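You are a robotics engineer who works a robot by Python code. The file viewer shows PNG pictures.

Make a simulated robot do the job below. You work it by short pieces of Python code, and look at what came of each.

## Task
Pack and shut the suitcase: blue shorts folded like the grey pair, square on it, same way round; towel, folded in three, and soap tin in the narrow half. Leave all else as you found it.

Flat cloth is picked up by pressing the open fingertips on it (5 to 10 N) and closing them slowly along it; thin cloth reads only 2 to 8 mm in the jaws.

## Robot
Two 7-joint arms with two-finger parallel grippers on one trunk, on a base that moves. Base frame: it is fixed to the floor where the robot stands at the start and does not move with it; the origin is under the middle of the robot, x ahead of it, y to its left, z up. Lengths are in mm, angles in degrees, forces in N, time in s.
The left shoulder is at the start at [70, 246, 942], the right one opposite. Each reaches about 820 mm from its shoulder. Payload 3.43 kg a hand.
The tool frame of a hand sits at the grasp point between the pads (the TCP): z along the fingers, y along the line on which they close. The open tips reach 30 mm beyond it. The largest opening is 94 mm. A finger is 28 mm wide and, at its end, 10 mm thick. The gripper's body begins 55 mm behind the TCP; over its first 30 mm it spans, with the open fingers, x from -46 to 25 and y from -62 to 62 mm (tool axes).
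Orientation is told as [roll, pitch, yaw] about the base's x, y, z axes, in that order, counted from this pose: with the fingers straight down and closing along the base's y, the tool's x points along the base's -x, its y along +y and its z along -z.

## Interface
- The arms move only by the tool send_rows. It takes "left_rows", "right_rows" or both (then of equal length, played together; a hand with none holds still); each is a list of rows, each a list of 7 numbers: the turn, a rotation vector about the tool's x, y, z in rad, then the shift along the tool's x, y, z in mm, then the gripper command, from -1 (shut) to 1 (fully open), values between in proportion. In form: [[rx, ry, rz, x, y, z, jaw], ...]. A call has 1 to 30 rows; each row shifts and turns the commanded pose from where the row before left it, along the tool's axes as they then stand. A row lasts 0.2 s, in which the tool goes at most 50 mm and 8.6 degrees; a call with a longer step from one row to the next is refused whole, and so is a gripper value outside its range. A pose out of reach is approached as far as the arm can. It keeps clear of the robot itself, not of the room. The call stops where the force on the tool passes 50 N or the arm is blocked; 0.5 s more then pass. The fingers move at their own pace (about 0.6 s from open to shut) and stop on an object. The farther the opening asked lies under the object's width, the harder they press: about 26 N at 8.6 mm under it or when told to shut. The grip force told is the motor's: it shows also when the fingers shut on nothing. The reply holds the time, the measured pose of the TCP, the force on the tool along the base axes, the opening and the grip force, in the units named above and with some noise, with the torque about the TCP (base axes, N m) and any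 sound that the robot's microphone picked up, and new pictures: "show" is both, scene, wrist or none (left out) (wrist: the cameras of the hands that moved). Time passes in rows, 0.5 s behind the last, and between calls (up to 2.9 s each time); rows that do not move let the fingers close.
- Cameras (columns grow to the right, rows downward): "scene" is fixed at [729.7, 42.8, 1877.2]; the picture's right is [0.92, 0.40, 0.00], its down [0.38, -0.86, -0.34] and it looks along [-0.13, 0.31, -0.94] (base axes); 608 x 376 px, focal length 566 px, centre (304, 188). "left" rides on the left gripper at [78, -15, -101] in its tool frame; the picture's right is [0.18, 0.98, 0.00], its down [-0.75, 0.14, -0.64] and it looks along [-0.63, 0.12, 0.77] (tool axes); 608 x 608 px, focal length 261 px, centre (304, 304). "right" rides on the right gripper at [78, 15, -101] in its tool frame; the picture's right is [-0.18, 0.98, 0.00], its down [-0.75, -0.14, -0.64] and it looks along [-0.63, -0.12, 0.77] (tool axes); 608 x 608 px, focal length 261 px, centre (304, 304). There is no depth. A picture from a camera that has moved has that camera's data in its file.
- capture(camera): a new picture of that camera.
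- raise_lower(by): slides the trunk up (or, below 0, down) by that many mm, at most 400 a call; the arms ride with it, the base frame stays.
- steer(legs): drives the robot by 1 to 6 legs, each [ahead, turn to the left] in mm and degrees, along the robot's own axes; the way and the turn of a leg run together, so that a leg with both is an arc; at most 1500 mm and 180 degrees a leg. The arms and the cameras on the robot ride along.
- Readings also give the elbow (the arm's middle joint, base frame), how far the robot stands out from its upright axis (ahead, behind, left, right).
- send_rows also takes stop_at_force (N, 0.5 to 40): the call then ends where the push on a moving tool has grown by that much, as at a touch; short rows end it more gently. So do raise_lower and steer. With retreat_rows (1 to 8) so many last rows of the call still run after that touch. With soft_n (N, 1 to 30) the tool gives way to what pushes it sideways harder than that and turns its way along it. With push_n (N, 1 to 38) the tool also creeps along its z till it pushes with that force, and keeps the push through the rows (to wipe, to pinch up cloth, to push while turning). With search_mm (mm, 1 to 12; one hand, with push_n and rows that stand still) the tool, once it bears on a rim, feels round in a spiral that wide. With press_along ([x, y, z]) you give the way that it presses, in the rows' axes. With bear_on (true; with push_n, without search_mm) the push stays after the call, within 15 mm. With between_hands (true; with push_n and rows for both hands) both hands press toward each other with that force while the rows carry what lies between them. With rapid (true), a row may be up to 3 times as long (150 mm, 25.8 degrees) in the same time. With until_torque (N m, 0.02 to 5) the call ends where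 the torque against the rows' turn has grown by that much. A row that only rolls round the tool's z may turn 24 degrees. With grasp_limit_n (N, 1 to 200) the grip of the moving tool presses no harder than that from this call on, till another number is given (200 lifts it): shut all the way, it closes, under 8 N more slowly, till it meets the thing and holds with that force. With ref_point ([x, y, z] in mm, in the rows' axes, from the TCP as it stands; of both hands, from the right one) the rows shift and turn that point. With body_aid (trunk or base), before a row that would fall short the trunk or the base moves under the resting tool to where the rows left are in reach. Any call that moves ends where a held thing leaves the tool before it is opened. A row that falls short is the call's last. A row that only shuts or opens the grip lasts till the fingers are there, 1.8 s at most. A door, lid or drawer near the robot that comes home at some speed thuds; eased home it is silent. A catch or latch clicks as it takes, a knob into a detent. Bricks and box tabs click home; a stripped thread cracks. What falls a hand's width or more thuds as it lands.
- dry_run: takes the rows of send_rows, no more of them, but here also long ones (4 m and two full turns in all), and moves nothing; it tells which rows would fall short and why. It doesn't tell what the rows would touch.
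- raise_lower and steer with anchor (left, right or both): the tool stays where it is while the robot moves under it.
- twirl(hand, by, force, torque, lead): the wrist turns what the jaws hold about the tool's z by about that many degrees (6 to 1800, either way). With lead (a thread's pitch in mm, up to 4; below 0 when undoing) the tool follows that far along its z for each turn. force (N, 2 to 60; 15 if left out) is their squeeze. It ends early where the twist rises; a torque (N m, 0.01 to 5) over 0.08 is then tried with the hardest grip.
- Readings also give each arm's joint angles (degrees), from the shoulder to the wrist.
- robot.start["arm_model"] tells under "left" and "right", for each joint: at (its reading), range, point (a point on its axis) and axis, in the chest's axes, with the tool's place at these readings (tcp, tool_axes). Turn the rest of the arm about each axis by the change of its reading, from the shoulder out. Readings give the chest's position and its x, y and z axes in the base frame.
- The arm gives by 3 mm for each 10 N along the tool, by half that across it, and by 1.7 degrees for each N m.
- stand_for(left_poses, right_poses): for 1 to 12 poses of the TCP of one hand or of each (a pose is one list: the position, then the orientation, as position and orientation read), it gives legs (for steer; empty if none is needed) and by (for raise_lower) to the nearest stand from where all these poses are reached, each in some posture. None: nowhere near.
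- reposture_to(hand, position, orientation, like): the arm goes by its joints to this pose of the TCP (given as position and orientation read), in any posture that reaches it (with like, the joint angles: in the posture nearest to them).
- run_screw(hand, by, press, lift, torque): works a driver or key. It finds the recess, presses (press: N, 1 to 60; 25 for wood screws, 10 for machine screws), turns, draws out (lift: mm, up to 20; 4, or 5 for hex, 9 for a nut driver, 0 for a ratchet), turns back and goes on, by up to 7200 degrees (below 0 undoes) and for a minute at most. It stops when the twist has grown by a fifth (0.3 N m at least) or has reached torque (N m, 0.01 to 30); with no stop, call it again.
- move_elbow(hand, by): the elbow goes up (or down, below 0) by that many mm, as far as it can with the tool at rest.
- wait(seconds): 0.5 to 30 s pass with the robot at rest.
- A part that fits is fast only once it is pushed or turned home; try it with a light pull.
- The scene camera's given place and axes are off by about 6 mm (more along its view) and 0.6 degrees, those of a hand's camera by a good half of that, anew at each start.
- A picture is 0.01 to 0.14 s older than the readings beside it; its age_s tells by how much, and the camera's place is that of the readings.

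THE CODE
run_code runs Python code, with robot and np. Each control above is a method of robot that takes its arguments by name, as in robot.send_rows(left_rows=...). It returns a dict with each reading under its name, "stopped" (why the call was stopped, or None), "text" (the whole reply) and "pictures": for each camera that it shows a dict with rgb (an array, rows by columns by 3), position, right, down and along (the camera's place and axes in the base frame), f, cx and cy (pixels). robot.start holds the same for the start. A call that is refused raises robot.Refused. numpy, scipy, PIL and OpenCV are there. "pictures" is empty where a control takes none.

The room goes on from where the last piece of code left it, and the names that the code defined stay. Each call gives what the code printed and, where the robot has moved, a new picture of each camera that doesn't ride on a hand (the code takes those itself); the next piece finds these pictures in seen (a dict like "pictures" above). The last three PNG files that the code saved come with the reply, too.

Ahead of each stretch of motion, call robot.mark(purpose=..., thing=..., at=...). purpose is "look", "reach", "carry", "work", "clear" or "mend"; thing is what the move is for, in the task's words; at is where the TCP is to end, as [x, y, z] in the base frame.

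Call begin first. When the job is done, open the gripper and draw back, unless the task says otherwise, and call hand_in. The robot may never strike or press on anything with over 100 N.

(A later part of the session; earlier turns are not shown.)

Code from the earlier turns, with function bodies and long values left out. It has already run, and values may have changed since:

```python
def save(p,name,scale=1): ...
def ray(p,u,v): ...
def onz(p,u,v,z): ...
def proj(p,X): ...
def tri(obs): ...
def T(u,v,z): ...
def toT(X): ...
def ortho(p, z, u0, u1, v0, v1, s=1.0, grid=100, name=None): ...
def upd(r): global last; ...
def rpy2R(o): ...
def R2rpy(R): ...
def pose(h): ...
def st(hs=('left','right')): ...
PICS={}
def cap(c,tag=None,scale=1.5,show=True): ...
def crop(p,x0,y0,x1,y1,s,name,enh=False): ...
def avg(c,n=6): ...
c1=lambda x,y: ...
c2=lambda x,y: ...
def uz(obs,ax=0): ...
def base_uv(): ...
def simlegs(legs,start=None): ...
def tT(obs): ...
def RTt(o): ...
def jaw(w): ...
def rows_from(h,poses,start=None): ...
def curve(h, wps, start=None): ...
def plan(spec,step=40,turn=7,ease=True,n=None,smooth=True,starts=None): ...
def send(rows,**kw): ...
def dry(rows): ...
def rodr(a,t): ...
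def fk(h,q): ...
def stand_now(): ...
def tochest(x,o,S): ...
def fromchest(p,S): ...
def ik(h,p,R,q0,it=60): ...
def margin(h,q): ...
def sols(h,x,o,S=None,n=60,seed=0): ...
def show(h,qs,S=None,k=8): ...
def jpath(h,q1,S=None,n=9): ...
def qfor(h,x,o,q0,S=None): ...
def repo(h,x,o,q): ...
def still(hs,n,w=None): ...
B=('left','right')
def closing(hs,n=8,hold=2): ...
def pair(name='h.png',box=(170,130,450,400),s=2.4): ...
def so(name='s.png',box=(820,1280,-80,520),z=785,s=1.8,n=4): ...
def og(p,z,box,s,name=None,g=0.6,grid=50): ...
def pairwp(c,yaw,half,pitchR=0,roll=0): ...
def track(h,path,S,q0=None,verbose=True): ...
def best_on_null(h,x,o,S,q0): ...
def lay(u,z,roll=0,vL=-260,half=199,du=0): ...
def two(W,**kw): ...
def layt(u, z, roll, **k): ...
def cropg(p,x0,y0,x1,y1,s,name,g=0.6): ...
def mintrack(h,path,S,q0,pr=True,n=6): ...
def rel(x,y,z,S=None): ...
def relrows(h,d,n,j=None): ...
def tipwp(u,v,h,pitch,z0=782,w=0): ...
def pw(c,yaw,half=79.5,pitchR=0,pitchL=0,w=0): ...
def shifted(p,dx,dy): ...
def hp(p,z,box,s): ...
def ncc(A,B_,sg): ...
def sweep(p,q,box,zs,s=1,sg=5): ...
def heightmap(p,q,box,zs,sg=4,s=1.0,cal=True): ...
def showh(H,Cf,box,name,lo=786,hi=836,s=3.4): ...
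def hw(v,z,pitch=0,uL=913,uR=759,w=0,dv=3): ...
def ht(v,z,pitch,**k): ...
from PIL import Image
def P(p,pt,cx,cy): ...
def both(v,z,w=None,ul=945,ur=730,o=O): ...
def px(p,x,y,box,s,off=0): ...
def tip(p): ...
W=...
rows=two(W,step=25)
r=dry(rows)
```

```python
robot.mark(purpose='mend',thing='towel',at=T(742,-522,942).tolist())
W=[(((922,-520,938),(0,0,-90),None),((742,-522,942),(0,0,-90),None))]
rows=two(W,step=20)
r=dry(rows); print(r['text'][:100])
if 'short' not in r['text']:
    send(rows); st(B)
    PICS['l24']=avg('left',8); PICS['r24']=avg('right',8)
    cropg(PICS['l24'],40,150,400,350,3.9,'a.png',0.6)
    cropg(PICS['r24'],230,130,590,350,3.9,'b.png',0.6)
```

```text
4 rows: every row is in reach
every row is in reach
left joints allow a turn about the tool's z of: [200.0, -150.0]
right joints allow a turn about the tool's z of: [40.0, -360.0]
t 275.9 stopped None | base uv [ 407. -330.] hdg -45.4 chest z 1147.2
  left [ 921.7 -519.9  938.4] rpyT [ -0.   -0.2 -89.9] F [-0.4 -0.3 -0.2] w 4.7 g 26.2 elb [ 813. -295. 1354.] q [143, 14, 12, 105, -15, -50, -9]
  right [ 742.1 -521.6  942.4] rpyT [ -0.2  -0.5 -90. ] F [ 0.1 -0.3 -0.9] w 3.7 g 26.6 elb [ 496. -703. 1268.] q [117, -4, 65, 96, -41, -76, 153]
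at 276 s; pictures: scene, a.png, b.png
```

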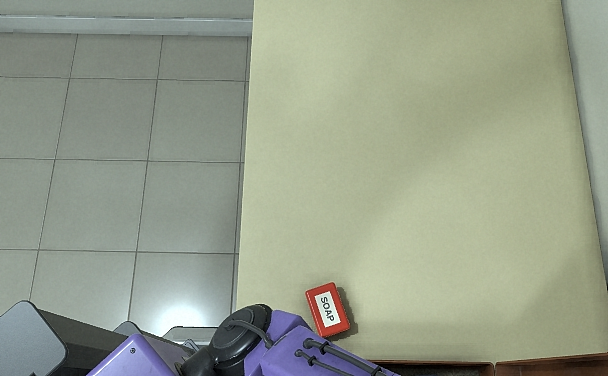

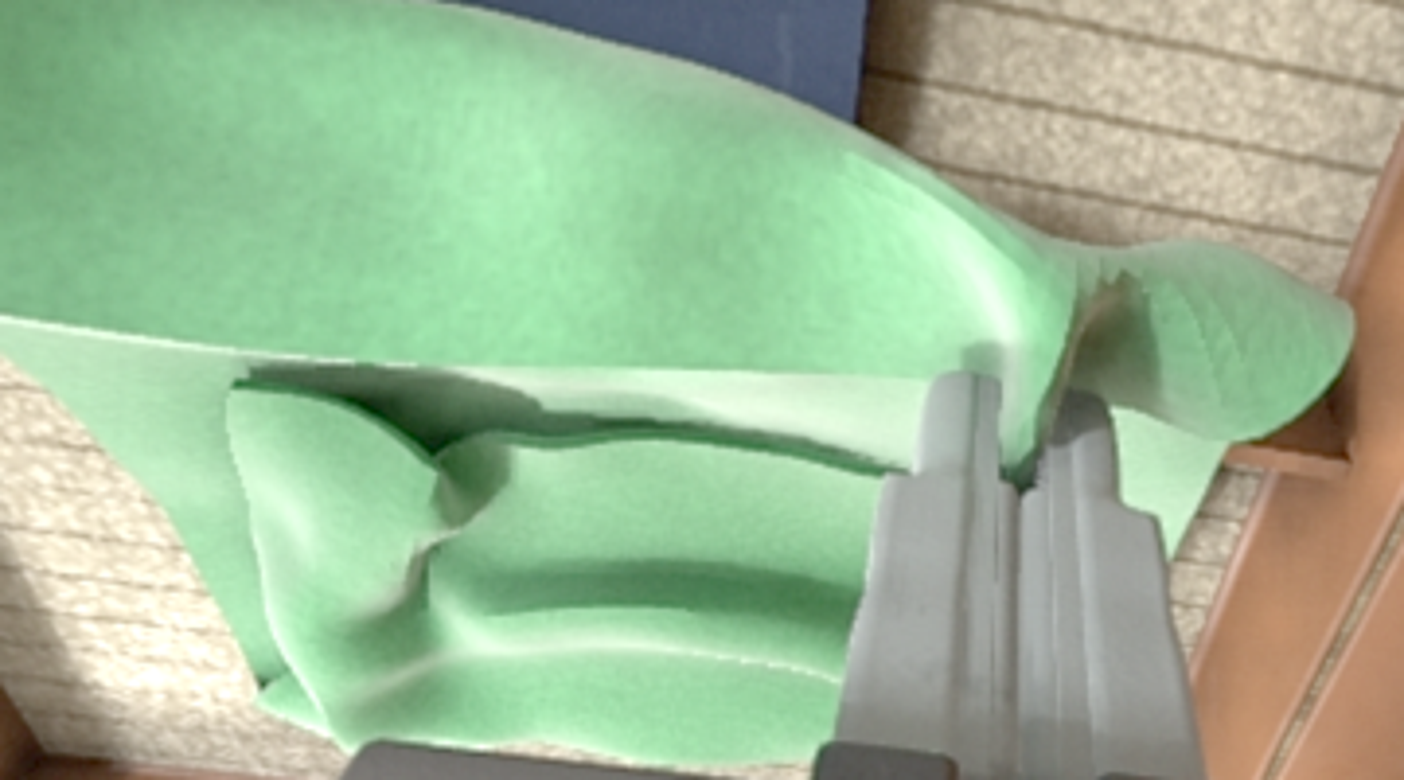

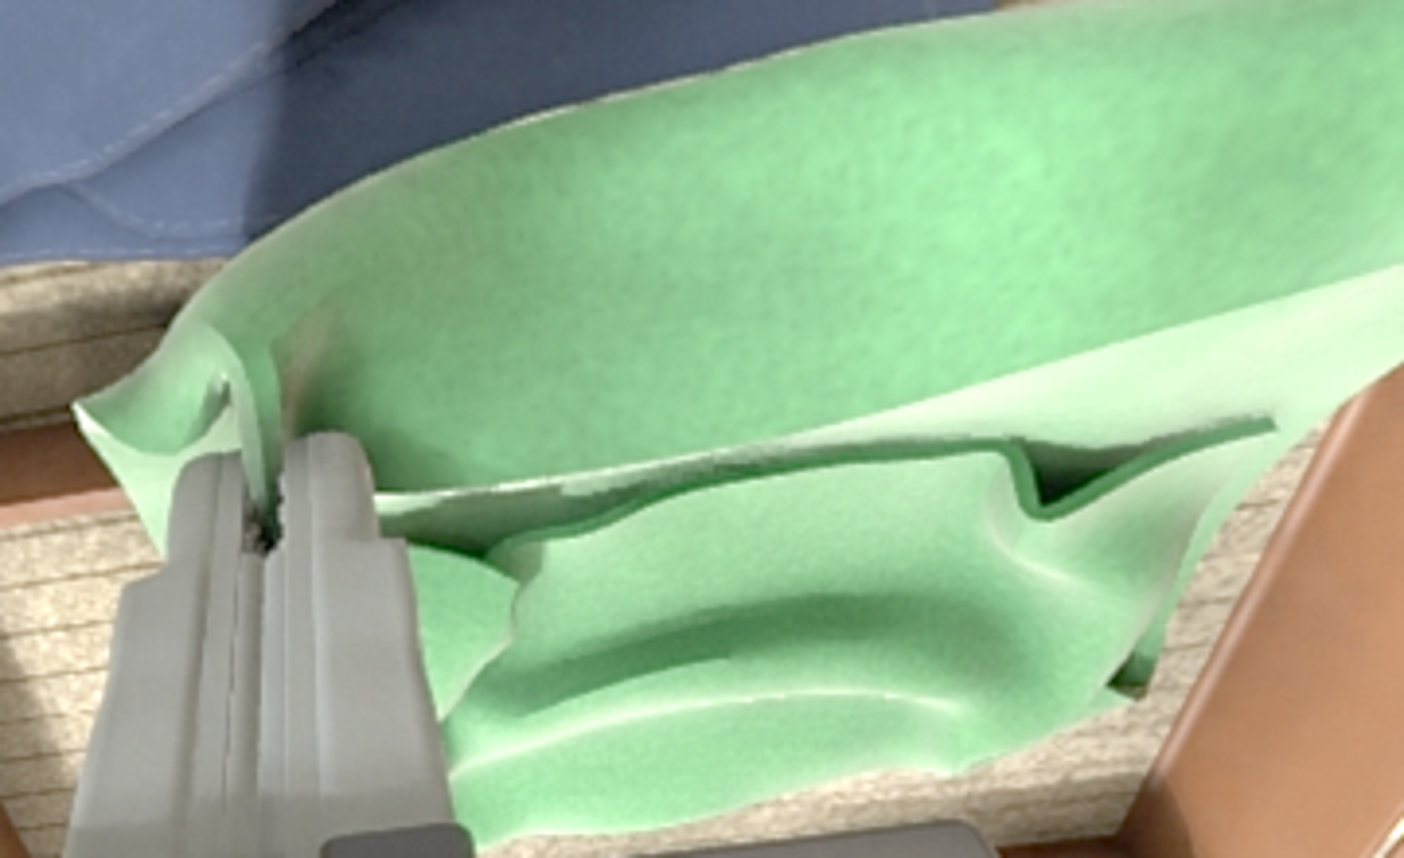

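```python
l,r_=PICS['l24'],PICS['r24']
def Lp(x,y): return (l,40+x/3.9,150+y/3.9,1)
def Rp(x,y): return (r_,230+x/3.9,130+y/3.9,1)
print('notch near',tT([Lp(437,458),Rp(487,558)]))
for nm,q in (('near corner',Lp(232,390)),('far corner',Rp(1272,430)),('far notch',Rp(1040,515)),('edge mid L',Lp(660,438)),('edge mid R',Rp(850,462)),('B near',Lp(260,700)),('B far',Rp(1140,698))):
    print(nm,[np.round(toT(onz(q[0],q[1],q[2],z))).tolist() for z in (798,810,822)])
bx=(660,1005,-780,-565)
og(l,805,bx,3.2,'ol.png'); og(r_,805,bx,3.2,'or.png')
```

```text
notch near ([781.6, -608.7, 810.1], [np.float64(4.4), np.float64(4.1)])
near corner [[724.0, -611.0, 798.0], [733.0, -603.0, 810.0], [742.0, -595.0, 822.0]]
far corner [[985.0, -609.0, 798.0], [974.0, -601.0, 810.0], [962.0, -592.0, 822.0]]
far notch [[933.0, -625.0, 798.0], [924.0, -616.0, 810.0], [916.0, -607.0, 822.0]]
edge mid L [[835.0, -605.0, 798.0], [839.0, -597.0, 810.0], [842.0, -589.0, 822.0]]
edge mid R [[879.0, -599.0, 798.0], [873.0, -591.0, 810.0], [867.0, -583.0, 822.0]]
B near [[697.0, -736.0, 798.0], [708.0, -721.0, 810.0], [718.0, -707.0, 822.0]]
B far [[984.0, -703.0, 798.0], [972.0, -690.0, 810.0], [961.0, -677.0, 822.0]]
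at 276 s; pictures: ol.png, or.png
```

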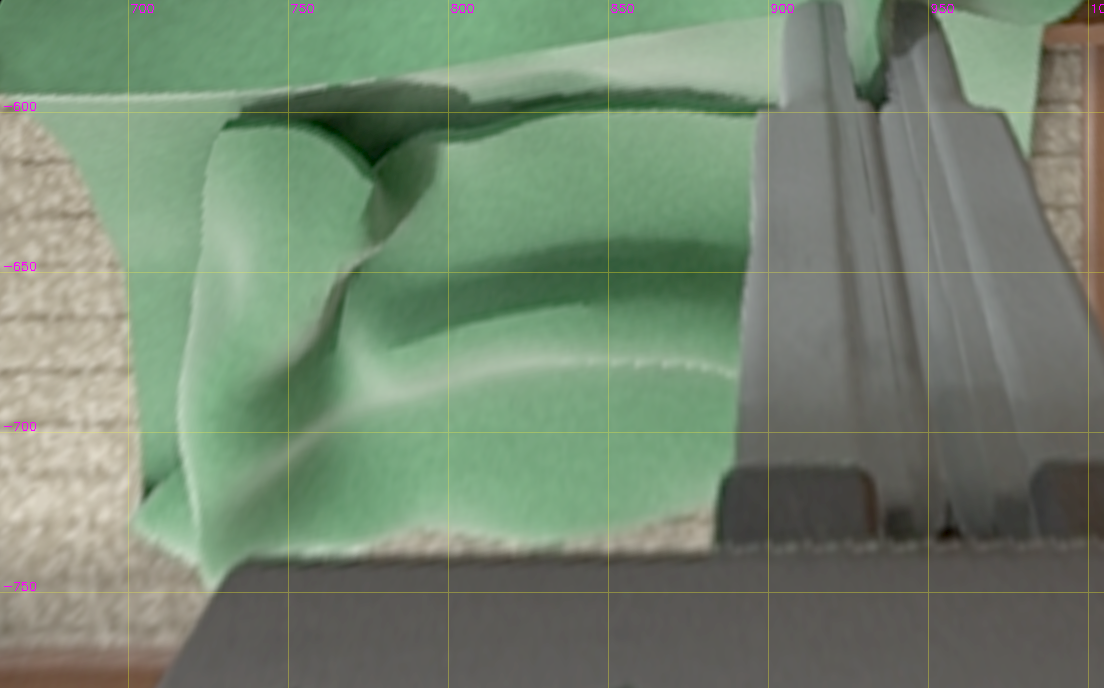

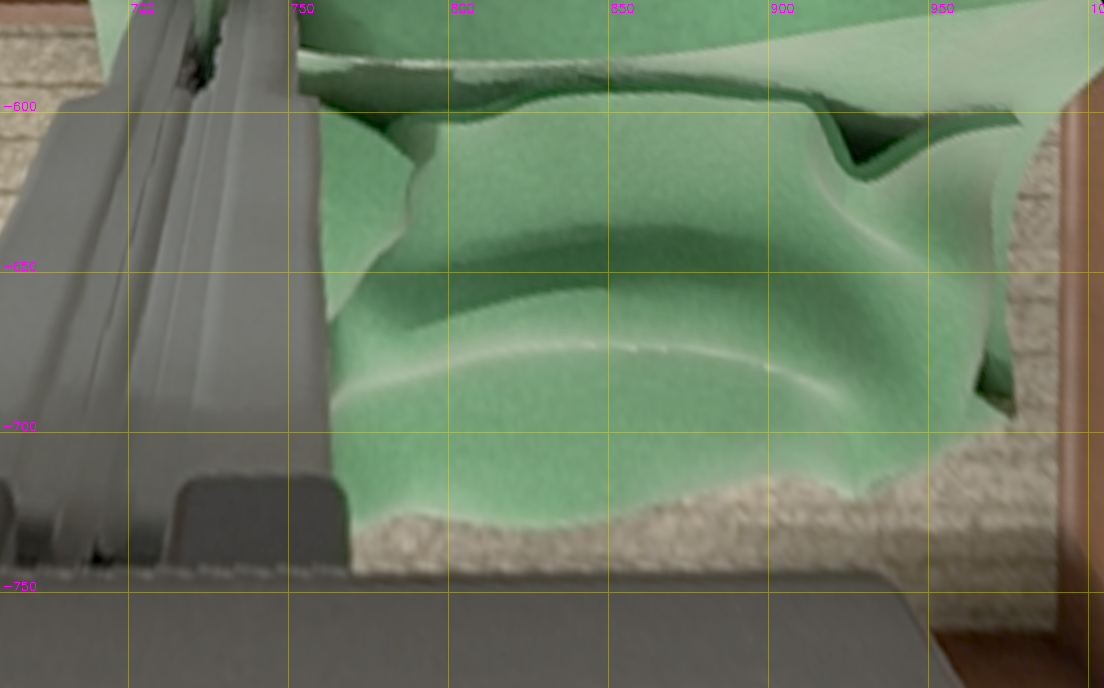

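```python
s0=PICS['s0']
bx=(560,1280,-200,950)
o=ortho(s0,783,bx,1.0) if False else None
im=s0['rgb'].astype(float)
g=(im[...,1]>1.25*im[...,0])&(im[...,1]>1.15*im[...,2])
import cv2
n,lab,stats,cen=cv2.connectedComponentsWithStats(g.astype(np.uint8))
k=1+np.argmax(stats[1:,4]); ys,xs=np.where(lab==k)
Pp=np.array([toT(onz(s0,x,y,783))[:2] for x,y in zip(xs,ys)],np.float32)
print(cv2.minAreaRect(Pp))
def bw(v,z,p,ul=918,ur=738,dz=4): return (((ul,v,z),(0,p,-90),None),((ur,v-2,z+dz),(0,p,-90),None))
Wall=[bw(-580,1020,-10),bw(-630,1150,-18),bw(-640,1295,-25),bw(-580,1270,-25),bw(-745,1118,-20),bw(-595,968,-12),bw(-745,835,0)]
for i in range(1,len(Wall)+1):
    rows=two(Wall[:i],step=200,turn=30,ease=False)
    r=dry(rows); print(i,len(rows['left'] if 'left' in rows else list(rows.values())[0]),r['text'][:400].replace('\n',' | '))
```

```text
((853.6788330078125, 600.3518676757812), (500.9488830566406, 30.626665115356445), 0.9607219099998474)
3 rows: every row is in reach
1 3 every row is in reach
5 rows: every row is in reach
2 5 every row is in reach
8 rows: every row is in reach
3 8 every row is in reach
13 rows: every row is in reach
4 13 every row is in reach
28 rows: every row is in reach
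5 28 every row is in reach
27 rows: every row is in reach
6 27 every row is in reach
33 rows: every row is in reach
7 33 every row is in reach
at 276 s; pictures: scene
```

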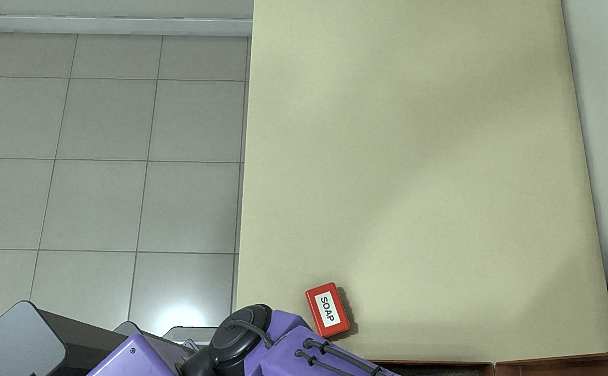

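```python
print(list(PICS.keys()))
Image.fromarray(np.clip(s0['rgb'],0,255).astype(np.uint8)).resize((1216,752)).save('a.png')
for k,v in globals().items():
    pass
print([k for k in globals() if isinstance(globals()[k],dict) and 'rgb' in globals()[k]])
```

```text
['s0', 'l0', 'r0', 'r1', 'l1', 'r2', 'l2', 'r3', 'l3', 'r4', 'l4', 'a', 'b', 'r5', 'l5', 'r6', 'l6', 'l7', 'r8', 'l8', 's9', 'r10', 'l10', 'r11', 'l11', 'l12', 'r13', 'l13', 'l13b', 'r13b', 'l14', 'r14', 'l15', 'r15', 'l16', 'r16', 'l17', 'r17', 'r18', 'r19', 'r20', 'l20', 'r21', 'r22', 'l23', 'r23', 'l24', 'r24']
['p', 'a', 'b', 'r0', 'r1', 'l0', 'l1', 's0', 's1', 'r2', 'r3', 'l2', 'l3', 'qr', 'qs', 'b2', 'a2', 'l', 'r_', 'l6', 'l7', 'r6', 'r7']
at 276 s; pictures: a.png
```

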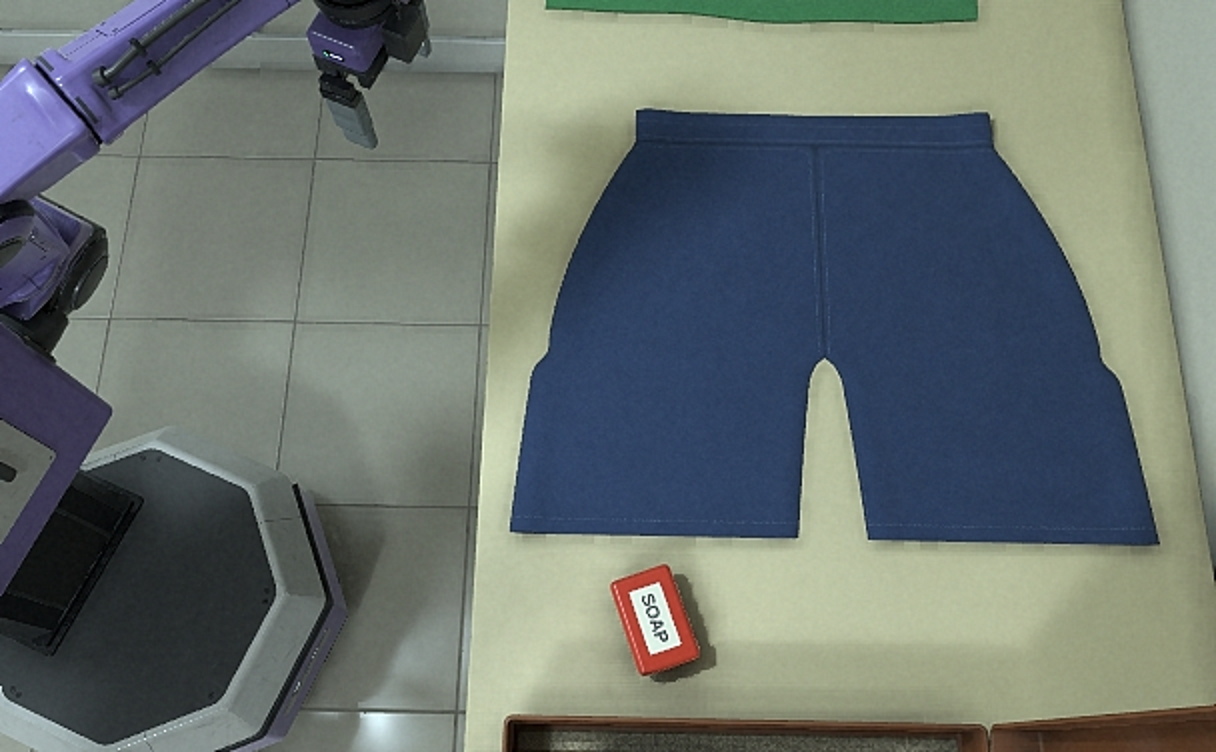

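```python
robot.mark(purpose='mend',thing='towel',at=T(738,-652,1340).tolist())
W=[bw(-585,1010,-4),bw(-640,1120,-8),bw(-650,1228,-8)]
rows=two(W,step=35)
r=dry(rows); print(r['text'][:100])
if 'short' not in r['text']:
    send(rows); st(B)
    r=robot.raise_lower(by=110); upd(r); st(B)
    PICS['l25']=avg('left',6); PICS['r25']=avg('right',6)
    pair('h.png',box=(40,0,570,400),s=1.4)
```

```text
11 rows: every row is in reach
every row is in reach
left joints allow a turn about the tool's z of: [240.0, -180.0]
right joints allow a turn about the tool's z of: [60.0, -360.0]
t 278.6 stopped None | base uv [ 407. -330.] hdg -45.4 chest z 1147.7
  left [ 918.3 -651.1 1226.6] rpyT [  0.   -7.7 -89.9] F [-0.   1.  -0.5] w 4.7 g 26.3 elb [ 771. -327. 1372.] q [146, 5, 28, 58, 16, -104, 8]
  right [ 737.9 -652.5 1231. ] rpyT [  0.1  -7.7 -90. ] F [ 0.  -1.  -0.6] w 3.7 g 26.0 elb [ 412. -692. 1365.] q [140, 6, 70, 73, -6, -120, 144]
t 280.6 stopped None | base uv [ 407. -330.] hdg -45.4 chest z 1257.8
  left [ 918.6 -651.1 1336. ] rpyT [  0.   -7.7 -89.9] F [-0.   0.4 -0.5] w 4.7 g 26.1 elb [ 771. -326. 1482.] q [146, 6, 28, 58, 16, -103, 8]
  right [ 738.5 -653.6 1340.4] rpyT [  0.1  -7.6 -90. ] F [-0.4 -0.9 -1.3] w 3.7 g 25.7 elb [ 413. -692. 1475.] q [140, 6, 70, 73, -6, -120, 144]
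at 281 s; pictures: scene, h.png
```

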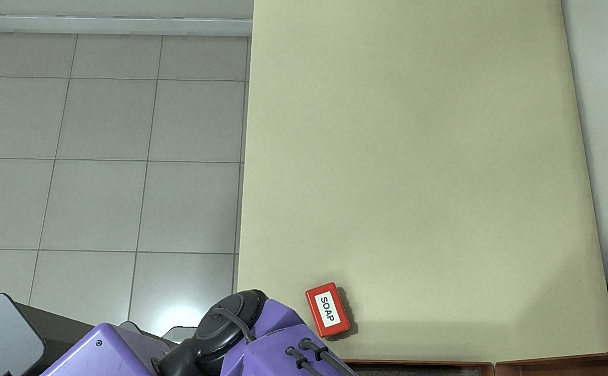

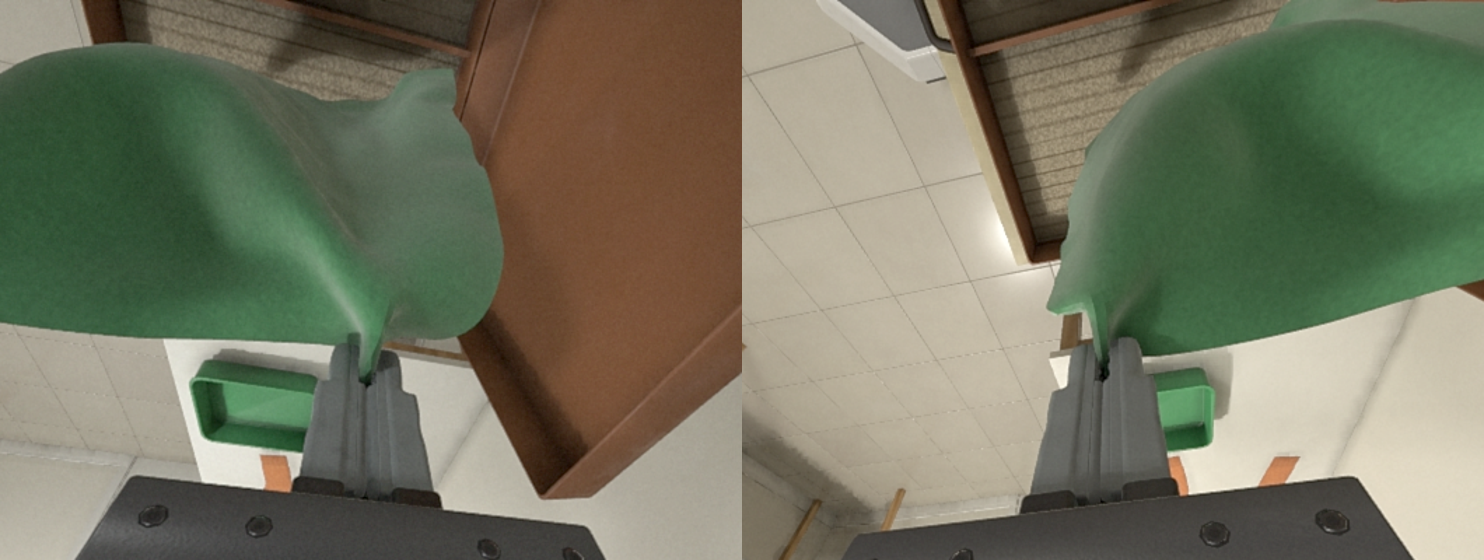

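```python
l,r_=PICS['l25'],PICS['r25']
cropg(l,0,0,608,380,2.2,'a.png',0.7)
cropg(r_,0,0,608,380,2.2,'b.png',0.7)
for u in (695,840,990):
    for v in (-590,-660,-750):
        print(u,v,np.round(proj(l,T(u,v,810))[:2]),np.round(proj(r_,T(u,v,810))[:2]))
```

```text
695 -590 [181.  10.] [265.  53.]
695 -660 [187.  68.] [275. 103.]
695 -750 [194. 127.] [286. 154.]
840 -590 [272.  34.] [350.  31.]
840 -660 [269.  88.] [352.  85.]
840 -750 [265. 142.] [354. 140.]
990 -590 [359.  57.] [445.   6.]
990 -660 [347. 107.] [437.  65.]
990 -750 [334. 157.] [428. 124.]
at 281 s; pictures: a.png, b.png
```

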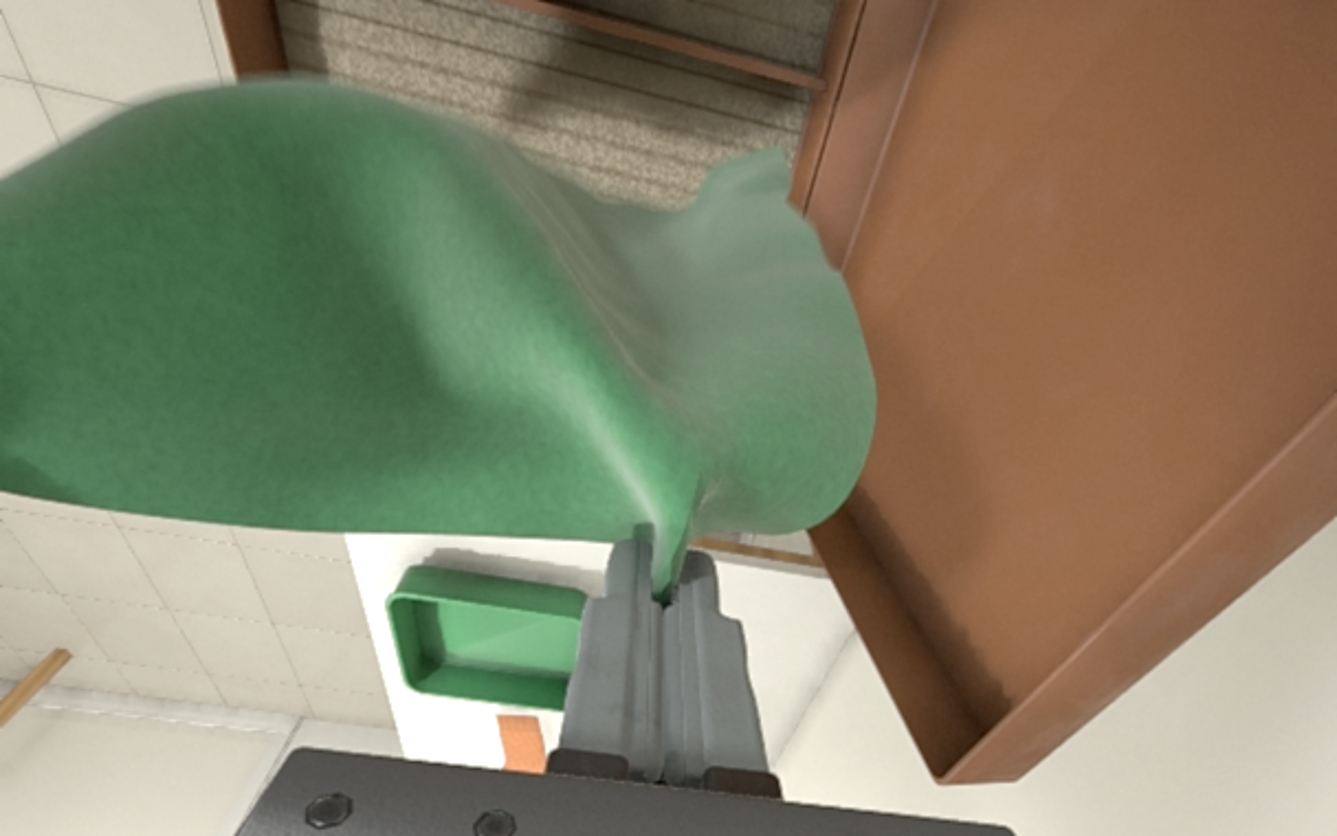

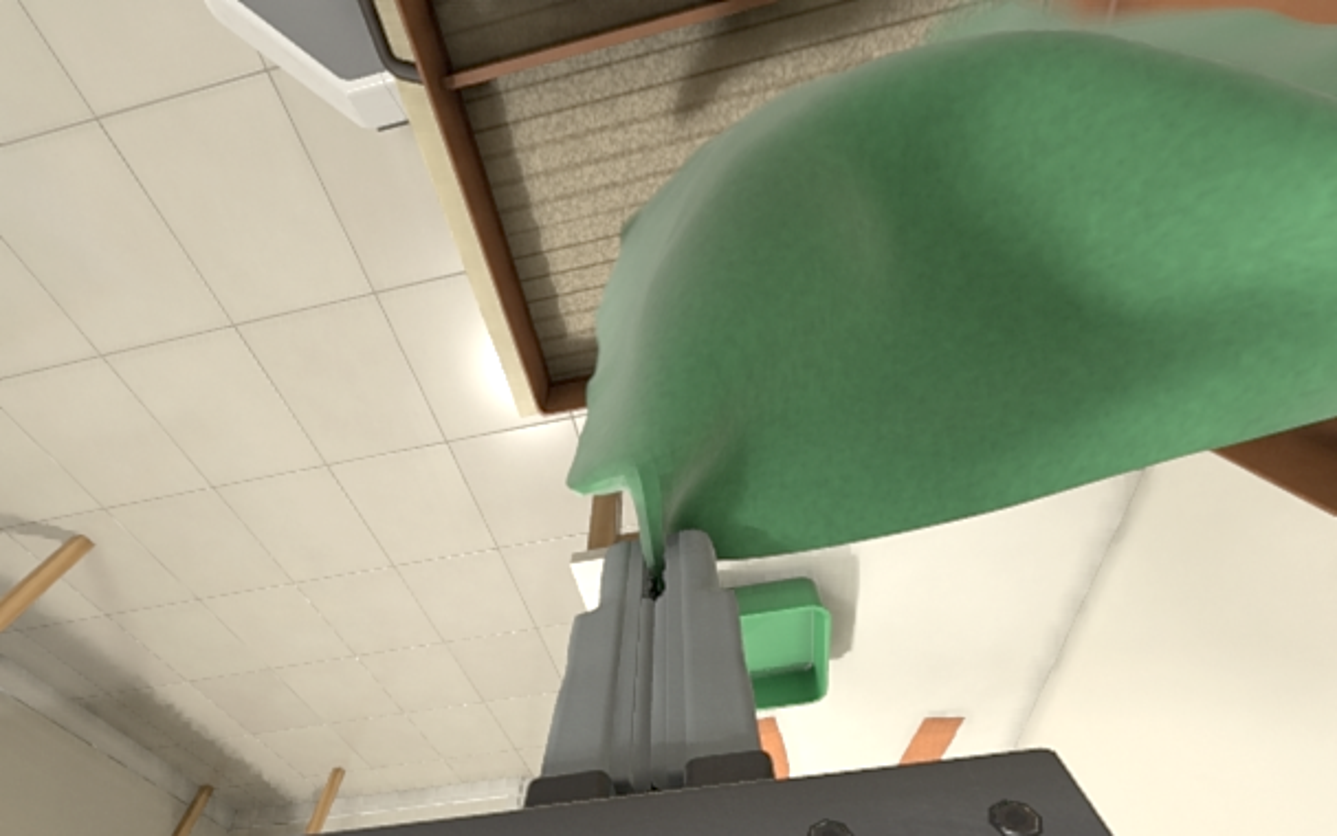

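```python
l,r_=avg('left',6),avg('right',6)
PICS['l26'],PICS['r26']=l,r_
cropg(l,200,0,440,180,5,'a.png',0.7)
cropg(r_,220,0,520,180,4.2,'b.png',0.7)
st(B)
```

```text
t 280.6 stopped None | base uv [ 407. -330.] hdg -45.4 chest z 1257.8
  left [ 918.6 -651.1 1336. ] rpyT [  0.   -7.7 -89.9] F [-0.   0.4 -0.5] w 4.7 g 26.1 elb [ 771. -326. 1482.] q [146, 6, 28, 58, 16, -103, 8]
  right [ 738.5 -653.6 1340.4] rpyT [  0.1  -7.6 -90. ] F [-0.4 -0.9 -1.3] w 3.7 g 25.7 elb [ 413. -692. 1475.] q [140, 6, 70, 73, -6, -120, 144]
at 285 s; pictures: a.png, b.png
```

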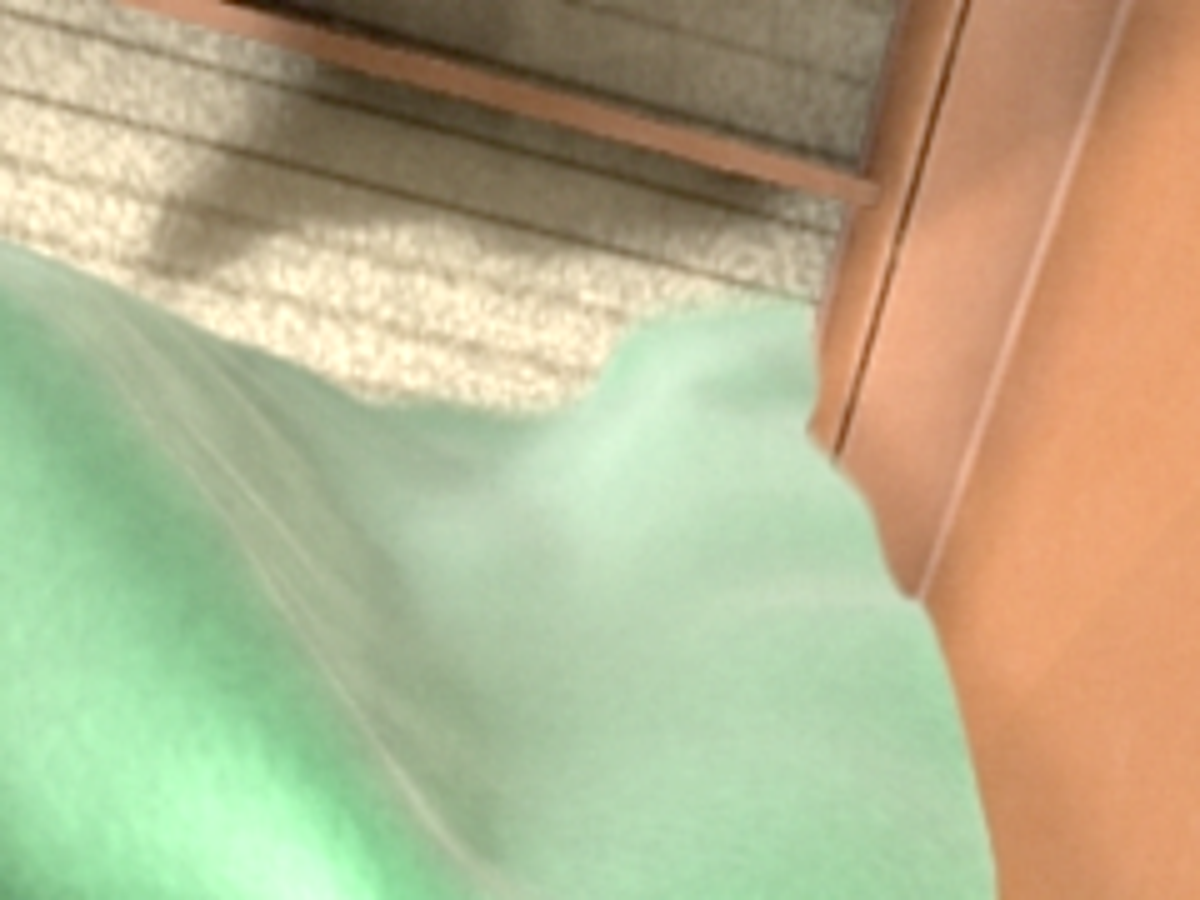

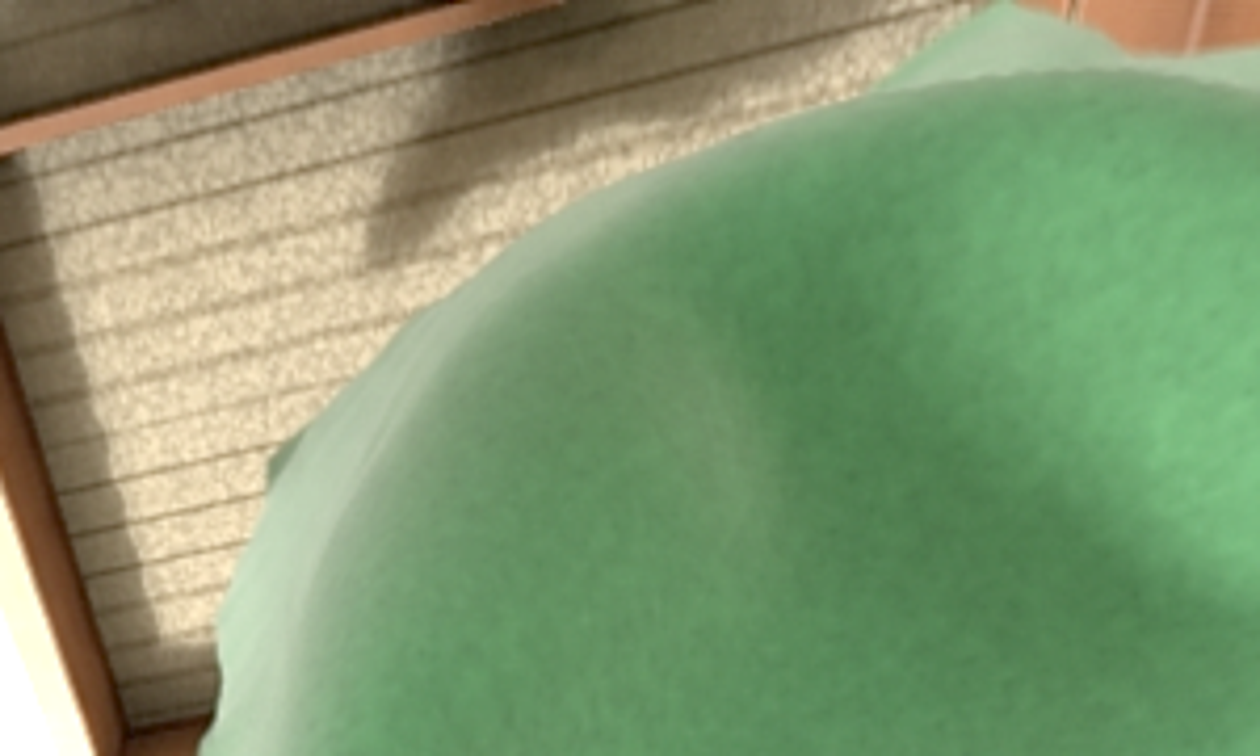

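```python
print(tT([(l,200+812/5,300/5,1),(r_,220+1005/4.2,0.5,1)]))
for nm,q in (('far corner L',(l,362.4,60)),('far corner R',(r_,459,0.5)),('near R',(r_,220+268/4.2,462/4.2)),('notch',(l,200+640/5,322/5)),('valley',(l,200+540/5,415/5)),('mid',(l,200+370/5,403/5))):
    print(nm,[np.round(toT(onz(q[0],q[1],q[2],z))).tolist() for z in (800,830,860,890)])
```

```text
([988.0, -587.7, 865.6], [np.float64(1.5), np.float64(1.9)])
far corner L [[998.0, -593.0, 800.0], [993.0, -591.0, 830.0], [989.0, -590.0, 860.0], [984.0, -588.0, 890.0]]
far corner R [[1015.0, -589.0, 800.0], [1002.0, -587.0, 830.0], [990.0, -586.0, 860.0], [977.0, -585.0, 890.0]]
near R [[707.0, -675.0, 800.0], [710.0, -670.0, 830.0], [712.0, -664.0, 860.0], [714.0, -659.0, 890.0]]
notch [[940.0, -609.0, 800.0], [938.0, -607.0, 830.0], [937.0, -605.0, 860.0], [935.0, -603.0, 890.0]]
valley [[910.0, -641.0, 800.0], [910.0, -637.0, 830.0], [910.0, -633.0, 860.0], [909.0, -630.0, 890.0]]
mid [[848.0, -649.0, 800.0], [851.0, -645.0, 830.0], [853.0, -641.0, 860.0], [856.0, -637.0, 890.0]]
at 285 s; pictures: none, as the robot has not moved
```

```python
def hw(vl,zl,vr,zr,p=-8,ul=917,ur=738): return (((ul,vl,zl),(0,p,-90),None),((ur,vr,zr),(0,p,-90),None))
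robot.mark(purpose='mend',thing='towel',at=T(738,-565,1315).tolist())
rows=two([hw(-620,1310,-615,1325),hw(-580,1297,-562,1315)],step=13)
r=dry(rows); print(r['text'][:100])
if 'short' not in r['text']:
    send(rows); st(B)
    l,r_=avg('left',4),avg('right',4)
    PICS['l27'],PICS['r27']=l,r_
    pair('h.png',box=(150,0,560,240),s=1.8)
```

```text
9 rows: every row is in reach
every row is in reach
left joints allow a turn about the tool's z of: [250.0, -200.0]
right joints allow a turn about the tool's z of: [50.0, -360.0]
t 287.7 stopped None | base uv [ 407. -330.] hdg -45.4 chest z 1257.9
  left [ 916.7 -579.9 1297.5] rpyT [ -0.1  -8.2 -90. ] F [-0.1  0.4 -0.1] w 4.7 g 25.7 elb [ 772. -251. 1508.] q [158, 16, 24, 84, 6, -88, 1]
  right [ 737.  -561.6 1315.7] rpyT [  0.1  -8.2 -90. ] F [-0.2 -0.7 -1. ] w 3.7 g 26.0 elb [ 425. -658. 1487.] q [144, 0, 73, 79, -5, -112, 151]
at 288 s; pictures: scene, h.png
```

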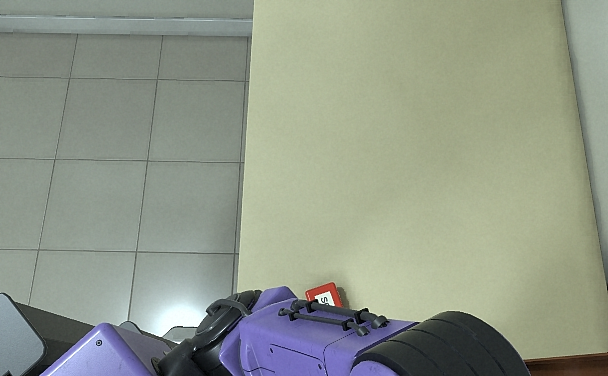

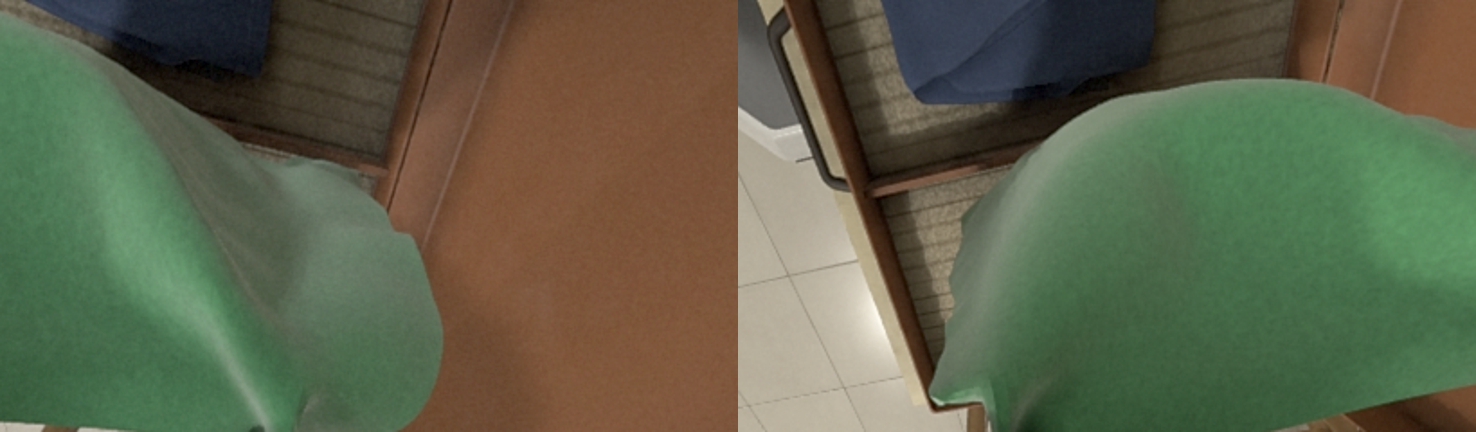

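```python
l,r_=avg('left',6),avg('right',6)
PICS['l28'],PICS['r28']=l,r_
cropg(l,230,40,420,170,6,'a.png',0.7)
cropg(r_,220,40,400,200,6,'b.png',0.7)
```

```text
at 290 s; pictures: a.png, b.png
```

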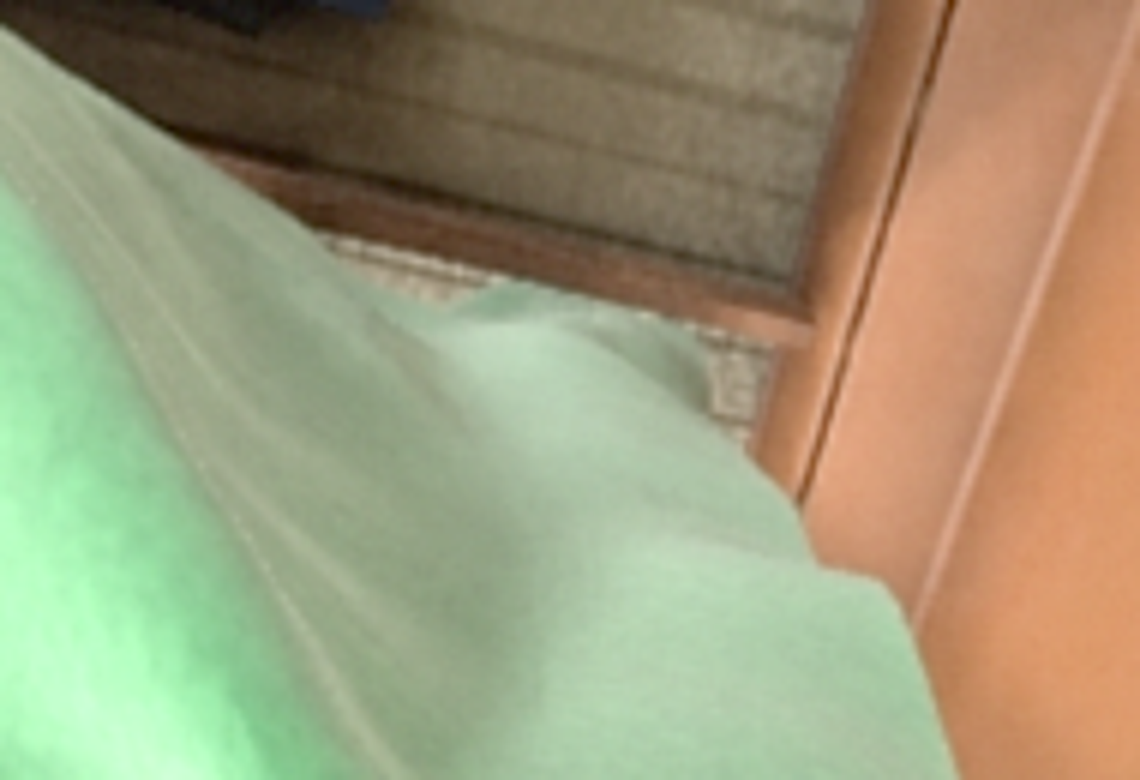

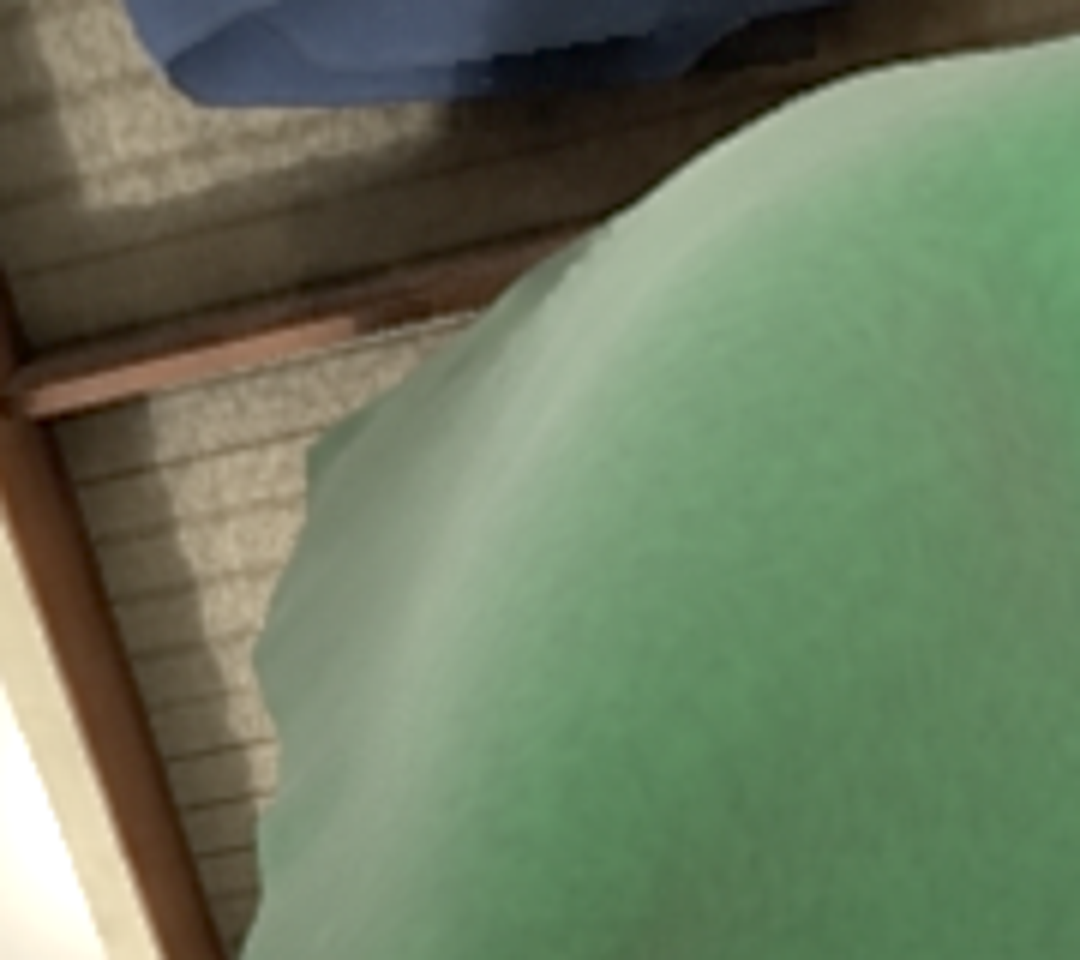

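```python
robot.mark(purpose='work',thing='towel',at=T(738,-738,1142).tolist())
rows=two([hw(-590,1262,-578,1282),hw(-660,1195,-658,1213),hw(-738,1124,-738,1142)],step=18)
r=dry(rows); print(r['text'][:100])
if 'short' not in r['text']:
    send(rows); st(B)
    l,r_=avg('left',6),avg('right',6)
    PICS['l29'],PICS['r29']=l,r_
    cropg(l,0,0,608,300,2.2,'a.png',0.7)
    cropg(r_,0,0,608,300,2.2,'b.png',0.7)
```

```text
15 rows: every row is in reach
every row is in reach
left joints allow a turn about the tool's z of: [190.0, -180.0]
right joints allow a turn about the tool's z of: [80.0, -350.0]
t 293.3 stopped None | base uv [ 407. -330.] hdg -45.4 chest z 1257.3
  left [ 917.5 -738.1 1123.8] rpyT [  0.3  -8.  -90.1] F [-0.2  0.7 -0.3] w 4.7 g 26.1 elb [ 790. -409. 1388.] q [122, -3, 26, 54, 3, -76, 0]
  right [ 737.7 -738.1 1141.6] rpyT [  0.1  -8.2 -90.1] F [ 0.  -0.8 -0.7] w 3.7 g 25.7 elb [ 413. -766. 1400.] q [123, 16, 61, 88, -38, -92, 134]
at 294 s; pictures: scene, a.png, b.png
```

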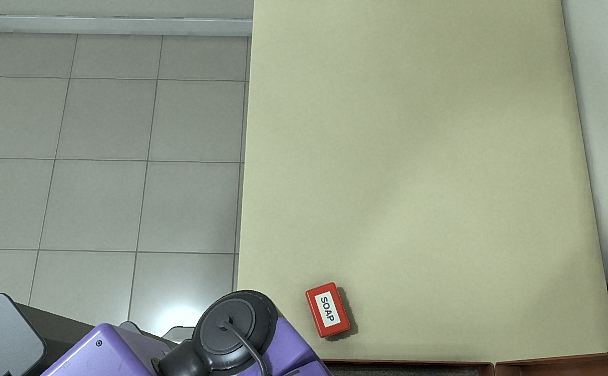

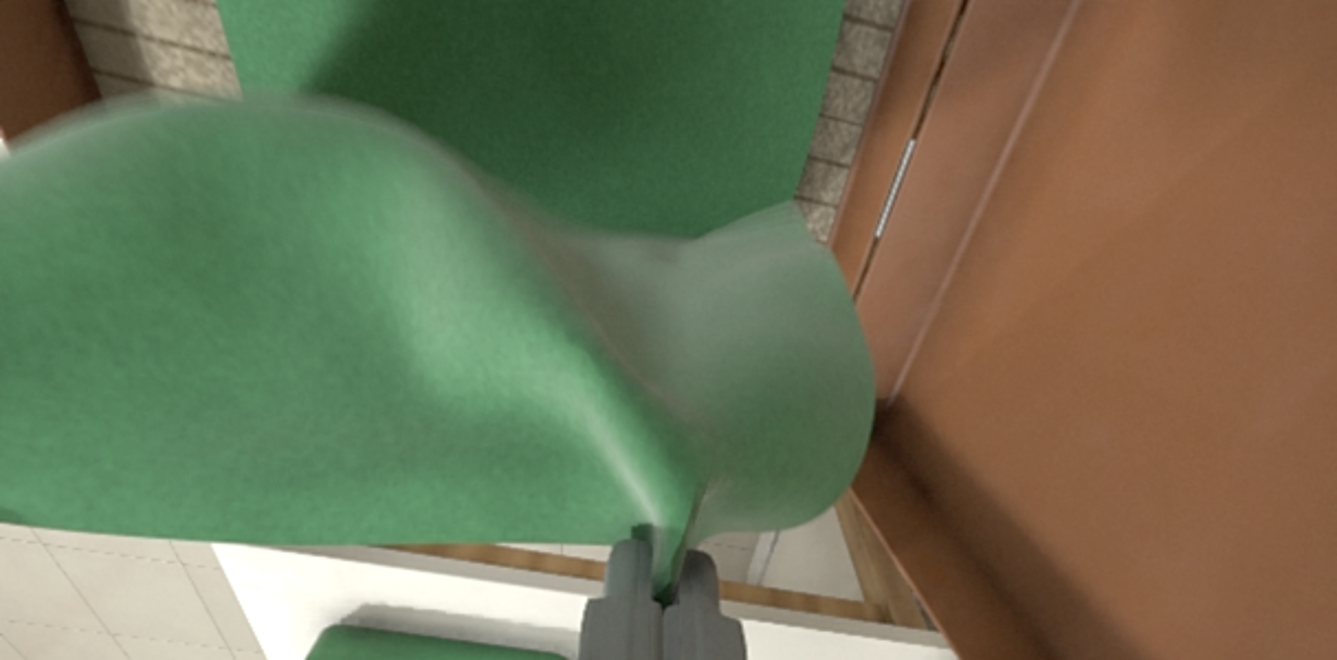

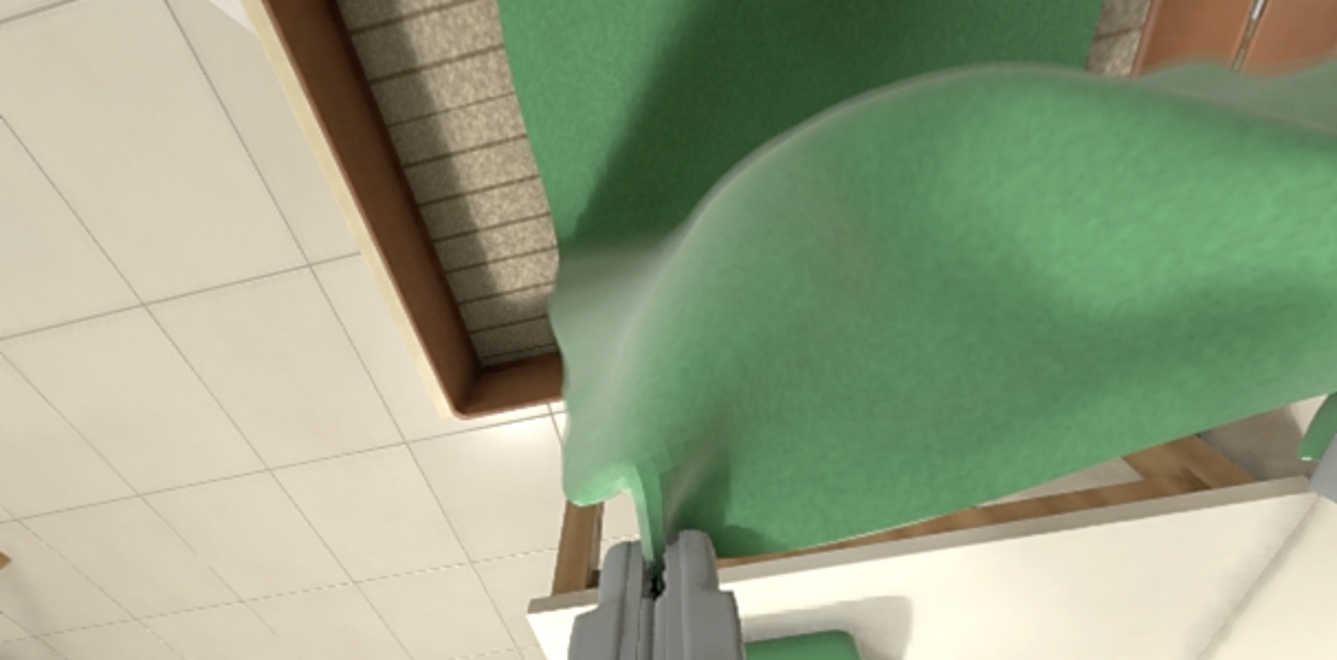

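```python
bx=(660,1005,-785,-555)
og(l,791,bx,3.2,'ol.png'); og(r_,791,bx,3.2,'or.png')
```

```text
at 294 s; pictures: ol.png, or.png
```

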